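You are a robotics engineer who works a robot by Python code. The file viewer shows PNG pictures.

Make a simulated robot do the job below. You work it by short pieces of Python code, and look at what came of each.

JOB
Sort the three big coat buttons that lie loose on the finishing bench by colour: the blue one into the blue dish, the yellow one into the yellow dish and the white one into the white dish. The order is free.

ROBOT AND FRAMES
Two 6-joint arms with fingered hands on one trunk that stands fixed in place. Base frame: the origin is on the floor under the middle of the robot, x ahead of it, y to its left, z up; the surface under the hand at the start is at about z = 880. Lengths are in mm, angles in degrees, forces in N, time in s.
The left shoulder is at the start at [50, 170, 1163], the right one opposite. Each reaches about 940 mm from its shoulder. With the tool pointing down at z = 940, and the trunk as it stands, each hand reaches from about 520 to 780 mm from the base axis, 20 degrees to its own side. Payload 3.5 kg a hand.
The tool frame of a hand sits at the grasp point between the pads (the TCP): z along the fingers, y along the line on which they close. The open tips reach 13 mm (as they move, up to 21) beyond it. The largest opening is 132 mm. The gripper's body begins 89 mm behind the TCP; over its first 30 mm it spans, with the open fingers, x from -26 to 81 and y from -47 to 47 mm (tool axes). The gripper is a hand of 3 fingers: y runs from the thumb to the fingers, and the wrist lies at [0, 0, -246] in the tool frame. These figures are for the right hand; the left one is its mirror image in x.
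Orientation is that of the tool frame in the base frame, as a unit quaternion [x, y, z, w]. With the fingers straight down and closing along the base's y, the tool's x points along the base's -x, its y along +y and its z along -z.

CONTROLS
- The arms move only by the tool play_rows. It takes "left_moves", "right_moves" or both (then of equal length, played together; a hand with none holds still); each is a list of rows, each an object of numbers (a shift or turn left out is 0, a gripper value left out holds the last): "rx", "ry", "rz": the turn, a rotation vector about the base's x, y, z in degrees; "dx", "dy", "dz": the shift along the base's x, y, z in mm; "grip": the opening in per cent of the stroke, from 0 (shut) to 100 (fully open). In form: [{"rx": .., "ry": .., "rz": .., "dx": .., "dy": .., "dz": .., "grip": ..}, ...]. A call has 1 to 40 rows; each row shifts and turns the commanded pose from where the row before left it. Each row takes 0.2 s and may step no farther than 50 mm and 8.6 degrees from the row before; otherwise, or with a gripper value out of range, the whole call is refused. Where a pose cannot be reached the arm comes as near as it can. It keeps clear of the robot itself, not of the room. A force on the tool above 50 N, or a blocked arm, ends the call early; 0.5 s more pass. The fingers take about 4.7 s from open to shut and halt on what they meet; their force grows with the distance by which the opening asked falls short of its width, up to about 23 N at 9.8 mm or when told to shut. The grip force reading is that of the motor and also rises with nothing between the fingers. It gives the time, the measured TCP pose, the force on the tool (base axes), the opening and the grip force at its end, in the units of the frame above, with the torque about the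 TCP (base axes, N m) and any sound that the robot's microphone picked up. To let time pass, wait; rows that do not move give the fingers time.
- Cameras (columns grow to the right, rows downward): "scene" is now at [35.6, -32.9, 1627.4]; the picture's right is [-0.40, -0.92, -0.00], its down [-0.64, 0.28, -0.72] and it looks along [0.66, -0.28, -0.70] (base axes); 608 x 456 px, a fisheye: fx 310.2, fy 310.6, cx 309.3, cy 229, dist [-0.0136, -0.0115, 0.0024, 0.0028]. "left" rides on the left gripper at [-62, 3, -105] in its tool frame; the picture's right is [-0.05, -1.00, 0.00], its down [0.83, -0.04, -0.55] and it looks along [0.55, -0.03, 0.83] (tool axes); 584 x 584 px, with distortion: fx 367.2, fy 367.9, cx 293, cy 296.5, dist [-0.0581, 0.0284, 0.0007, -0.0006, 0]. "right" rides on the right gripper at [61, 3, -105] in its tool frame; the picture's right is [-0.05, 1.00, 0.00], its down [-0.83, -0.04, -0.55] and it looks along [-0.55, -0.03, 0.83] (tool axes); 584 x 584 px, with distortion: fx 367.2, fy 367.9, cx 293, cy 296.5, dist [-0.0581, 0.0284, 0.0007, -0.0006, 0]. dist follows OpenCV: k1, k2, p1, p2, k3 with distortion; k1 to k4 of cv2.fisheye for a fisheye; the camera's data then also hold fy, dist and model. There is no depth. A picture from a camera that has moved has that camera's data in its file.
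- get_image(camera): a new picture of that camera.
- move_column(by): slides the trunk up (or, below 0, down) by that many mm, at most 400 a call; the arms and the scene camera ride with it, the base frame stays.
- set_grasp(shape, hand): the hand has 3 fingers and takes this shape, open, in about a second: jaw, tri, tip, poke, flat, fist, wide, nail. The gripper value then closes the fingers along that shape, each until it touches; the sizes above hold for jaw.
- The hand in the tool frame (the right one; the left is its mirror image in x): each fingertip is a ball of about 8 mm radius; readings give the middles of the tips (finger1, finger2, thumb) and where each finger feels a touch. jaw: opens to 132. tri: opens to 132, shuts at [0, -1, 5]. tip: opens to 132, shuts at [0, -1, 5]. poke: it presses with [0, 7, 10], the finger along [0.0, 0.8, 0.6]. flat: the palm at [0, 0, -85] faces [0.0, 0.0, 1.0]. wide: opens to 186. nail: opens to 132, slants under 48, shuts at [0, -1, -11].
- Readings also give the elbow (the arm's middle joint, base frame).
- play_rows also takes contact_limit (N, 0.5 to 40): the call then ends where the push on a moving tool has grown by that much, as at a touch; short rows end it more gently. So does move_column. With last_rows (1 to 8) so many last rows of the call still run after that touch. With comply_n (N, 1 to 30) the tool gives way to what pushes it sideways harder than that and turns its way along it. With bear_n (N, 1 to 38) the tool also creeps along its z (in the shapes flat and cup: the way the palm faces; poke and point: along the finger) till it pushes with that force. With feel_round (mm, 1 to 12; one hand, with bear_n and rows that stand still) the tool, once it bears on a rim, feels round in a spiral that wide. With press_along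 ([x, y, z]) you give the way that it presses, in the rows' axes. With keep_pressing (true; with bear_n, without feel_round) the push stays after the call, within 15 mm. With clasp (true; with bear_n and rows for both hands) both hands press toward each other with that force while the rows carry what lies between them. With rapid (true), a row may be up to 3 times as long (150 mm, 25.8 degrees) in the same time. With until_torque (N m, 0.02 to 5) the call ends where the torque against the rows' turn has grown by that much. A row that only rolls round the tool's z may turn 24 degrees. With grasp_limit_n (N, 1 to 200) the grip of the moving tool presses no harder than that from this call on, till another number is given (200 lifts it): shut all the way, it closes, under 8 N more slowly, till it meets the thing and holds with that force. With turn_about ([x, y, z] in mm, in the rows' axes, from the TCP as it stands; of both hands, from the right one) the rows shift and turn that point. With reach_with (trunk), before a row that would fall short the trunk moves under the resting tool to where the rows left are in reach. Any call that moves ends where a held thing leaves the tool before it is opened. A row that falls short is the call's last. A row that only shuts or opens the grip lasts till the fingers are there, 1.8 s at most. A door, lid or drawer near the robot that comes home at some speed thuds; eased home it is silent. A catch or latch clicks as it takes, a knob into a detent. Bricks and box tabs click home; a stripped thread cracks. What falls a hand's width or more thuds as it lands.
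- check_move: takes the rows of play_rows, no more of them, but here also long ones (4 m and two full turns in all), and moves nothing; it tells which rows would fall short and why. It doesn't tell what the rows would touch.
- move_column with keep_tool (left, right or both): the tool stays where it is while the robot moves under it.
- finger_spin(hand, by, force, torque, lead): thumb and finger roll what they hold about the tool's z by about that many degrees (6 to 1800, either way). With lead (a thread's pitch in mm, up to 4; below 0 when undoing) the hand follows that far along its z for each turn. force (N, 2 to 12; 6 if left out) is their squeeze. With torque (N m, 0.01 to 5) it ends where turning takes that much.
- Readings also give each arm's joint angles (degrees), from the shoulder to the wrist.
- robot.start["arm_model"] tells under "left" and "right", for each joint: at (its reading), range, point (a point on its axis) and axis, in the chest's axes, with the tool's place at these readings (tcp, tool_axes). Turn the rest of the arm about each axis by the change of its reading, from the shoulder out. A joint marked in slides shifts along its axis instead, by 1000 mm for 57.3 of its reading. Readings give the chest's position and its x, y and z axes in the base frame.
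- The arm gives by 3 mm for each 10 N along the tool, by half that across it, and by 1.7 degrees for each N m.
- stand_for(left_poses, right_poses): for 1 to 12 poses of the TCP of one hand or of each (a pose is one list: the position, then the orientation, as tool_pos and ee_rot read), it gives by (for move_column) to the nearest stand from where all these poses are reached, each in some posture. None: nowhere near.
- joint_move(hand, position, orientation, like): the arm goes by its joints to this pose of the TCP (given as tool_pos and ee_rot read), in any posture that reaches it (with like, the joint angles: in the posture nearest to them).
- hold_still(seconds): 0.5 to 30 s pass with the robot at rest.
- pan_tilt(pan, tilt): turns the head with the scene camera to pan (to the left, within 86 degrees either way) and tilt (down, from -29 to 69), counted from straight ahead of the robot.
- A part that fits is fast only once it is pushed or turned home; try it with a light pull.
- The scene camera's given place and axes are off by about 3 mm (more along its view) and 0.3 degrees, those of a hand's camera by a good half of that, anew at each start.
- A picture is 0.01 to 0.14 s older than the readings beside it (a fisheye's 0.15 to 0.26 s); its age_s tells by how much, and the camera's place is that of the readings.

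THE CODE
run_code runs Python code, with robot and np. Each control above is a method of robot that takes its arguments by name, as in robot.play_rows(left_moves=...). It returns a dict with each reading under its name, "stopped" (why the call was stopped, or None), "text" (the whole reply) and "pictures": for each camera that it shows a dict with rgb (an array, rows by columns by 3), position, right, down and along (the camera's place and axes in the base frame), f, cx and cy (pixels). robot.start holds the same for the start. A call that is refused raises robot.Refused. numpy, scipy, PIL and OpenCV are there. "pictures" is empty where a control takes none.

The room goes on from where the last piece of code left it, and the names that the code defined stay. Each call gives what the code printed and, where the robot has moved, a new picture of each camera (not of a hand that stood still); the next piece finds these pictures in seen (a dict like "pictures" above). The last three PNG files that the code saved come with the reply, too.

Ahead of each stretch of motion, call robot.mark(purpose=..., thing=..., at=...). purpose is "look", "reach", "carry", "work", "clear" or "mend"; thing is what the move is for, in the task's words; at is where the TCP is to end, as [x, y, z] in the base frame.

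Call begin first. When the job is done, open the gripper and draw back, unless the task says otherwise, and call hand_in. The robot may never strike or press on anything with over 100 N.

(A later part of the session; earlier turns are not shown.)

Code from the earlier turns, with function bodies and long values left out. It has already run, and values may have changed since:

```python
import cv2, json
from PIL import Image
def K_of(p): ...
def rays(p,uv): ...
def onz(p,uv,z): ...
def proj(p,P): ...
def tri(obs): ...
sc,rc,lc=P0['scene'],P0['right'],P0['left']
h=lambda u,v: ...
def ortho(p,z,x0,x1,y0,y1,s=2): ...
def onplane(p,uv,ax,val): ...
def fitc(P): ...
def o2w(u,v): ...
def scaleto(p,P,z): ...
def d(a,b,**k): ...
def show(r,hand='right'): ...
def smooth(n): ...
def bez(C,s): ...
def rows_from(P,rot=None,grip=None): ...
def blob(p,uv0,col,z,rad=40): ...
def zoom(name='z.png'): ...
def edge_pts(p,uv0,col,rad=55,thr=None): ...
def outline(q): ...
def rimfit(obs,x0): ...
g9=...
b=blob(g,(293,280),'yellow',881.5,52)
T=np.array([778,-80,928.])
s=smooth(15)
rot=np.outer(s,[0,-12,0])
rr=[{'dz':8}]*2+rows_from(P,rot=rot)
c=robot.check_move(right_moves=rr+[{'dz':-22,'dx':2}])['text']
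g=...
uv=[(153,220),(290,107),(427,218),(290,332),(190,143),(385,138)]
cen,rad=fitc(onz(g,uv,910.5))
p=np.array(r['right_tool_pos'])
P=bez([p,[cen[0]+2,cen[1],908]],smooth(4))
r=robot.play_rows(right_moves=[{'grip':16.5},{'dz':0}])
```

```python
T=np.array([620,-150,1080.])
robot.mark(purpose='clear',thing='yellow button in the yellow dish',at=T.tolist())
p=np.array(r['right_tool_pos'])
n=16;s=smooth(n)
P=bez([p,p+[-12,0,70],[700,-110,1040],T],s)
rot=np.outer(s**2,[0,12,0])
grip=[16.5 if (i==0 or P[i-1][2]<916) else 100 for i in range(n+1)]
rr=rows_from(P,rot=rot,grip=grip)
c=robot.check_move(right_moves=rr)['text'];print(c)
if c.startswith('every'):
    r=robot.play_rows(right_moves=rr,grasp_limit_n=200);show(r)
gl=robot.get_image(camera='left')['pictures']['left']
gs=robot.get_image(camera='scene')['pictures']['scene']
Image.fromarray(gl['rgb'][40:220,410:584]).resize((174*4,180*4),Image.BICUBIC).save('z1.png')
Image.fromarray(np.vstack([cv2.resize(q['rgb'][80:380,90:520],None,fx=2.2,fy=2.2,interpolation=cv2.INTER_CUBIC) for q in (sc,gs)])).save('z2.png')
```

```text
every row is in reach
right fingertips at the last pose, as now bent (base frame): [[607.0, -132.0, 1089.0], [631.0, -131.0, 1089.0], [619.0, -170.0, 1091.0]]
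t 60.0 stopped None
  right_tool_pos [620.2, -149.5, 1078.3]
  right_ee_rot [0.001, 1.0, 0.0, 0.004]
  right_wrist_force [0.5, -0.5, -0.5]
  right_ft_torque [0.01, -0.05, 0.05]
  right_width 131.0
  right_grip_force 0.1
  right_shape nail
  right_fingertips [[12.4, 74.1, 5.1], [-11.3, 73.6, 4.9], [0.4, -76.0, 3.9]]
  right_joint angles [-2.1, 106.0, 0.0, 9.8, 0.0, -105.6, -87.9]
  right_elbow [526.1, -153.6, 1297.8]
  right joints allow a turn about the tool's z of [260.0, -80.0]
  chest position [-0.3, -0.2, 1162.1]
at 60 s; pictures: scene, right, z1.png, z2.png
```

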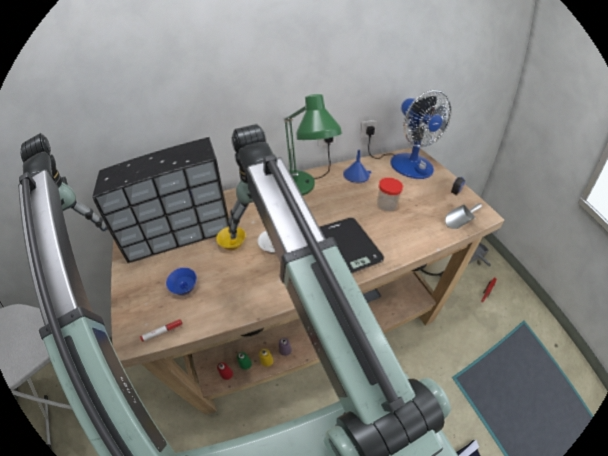

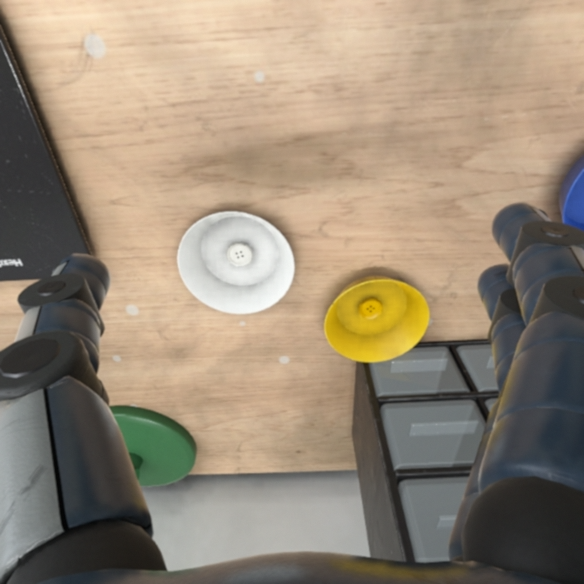

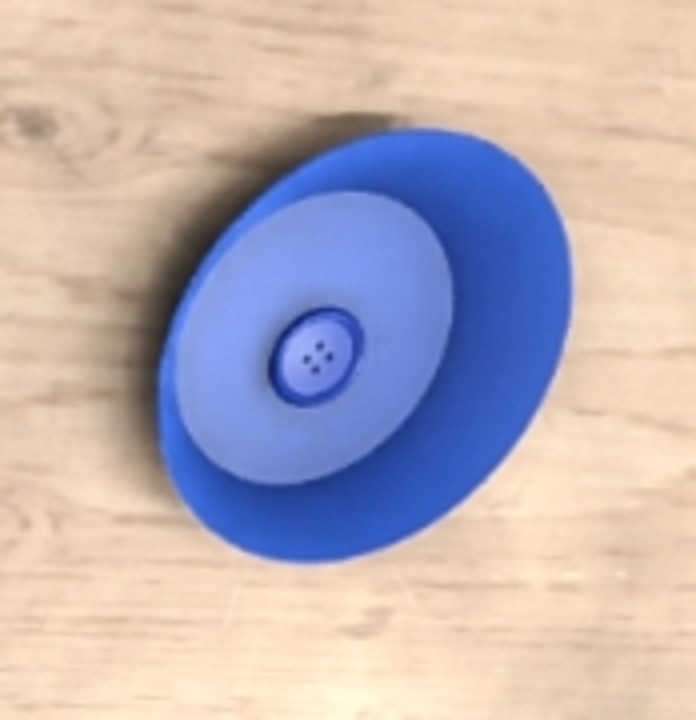

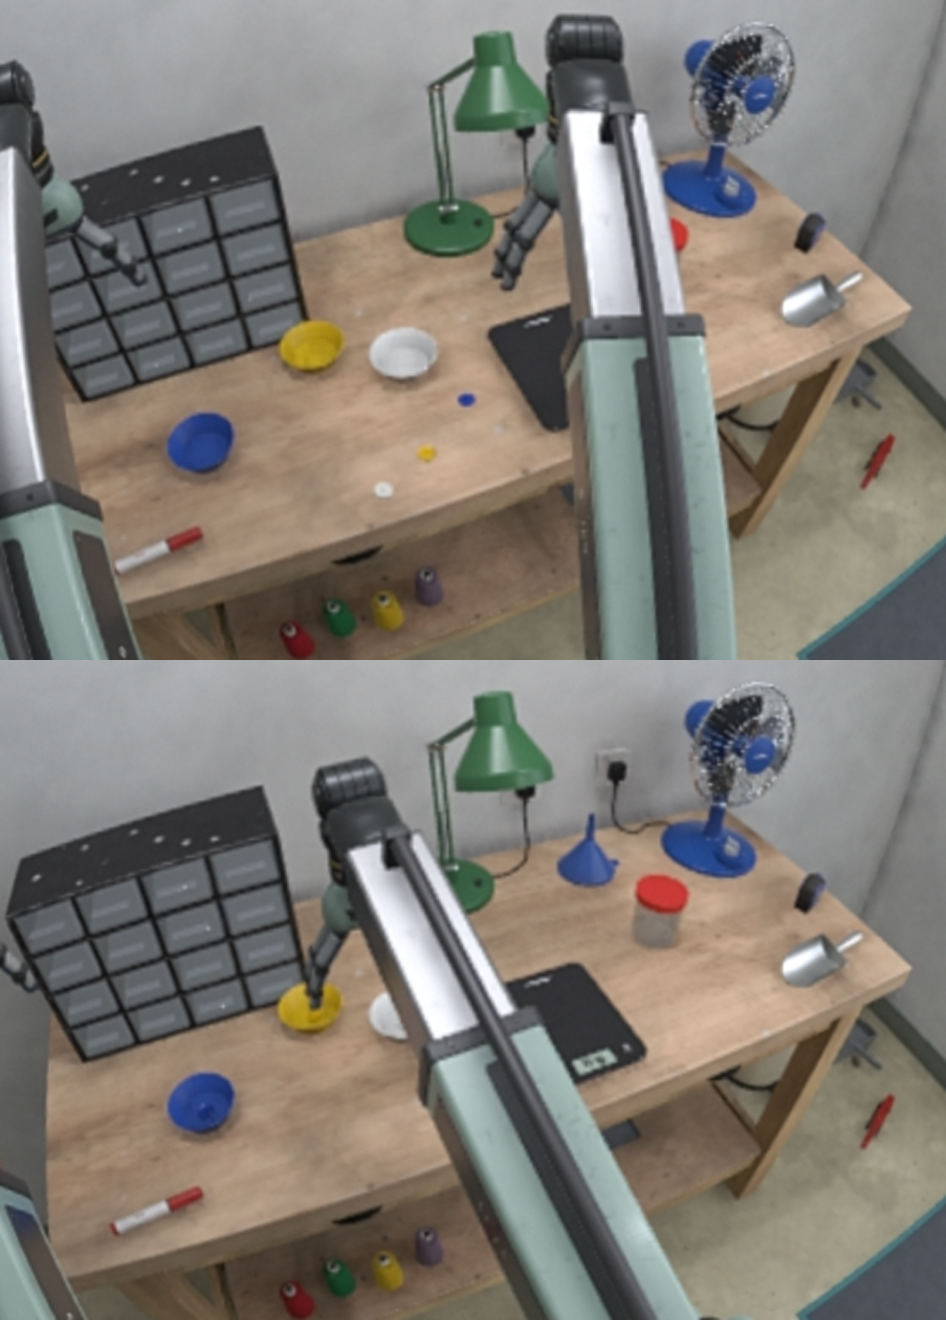

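Request:
hand_in()

```text
Handed in.
```

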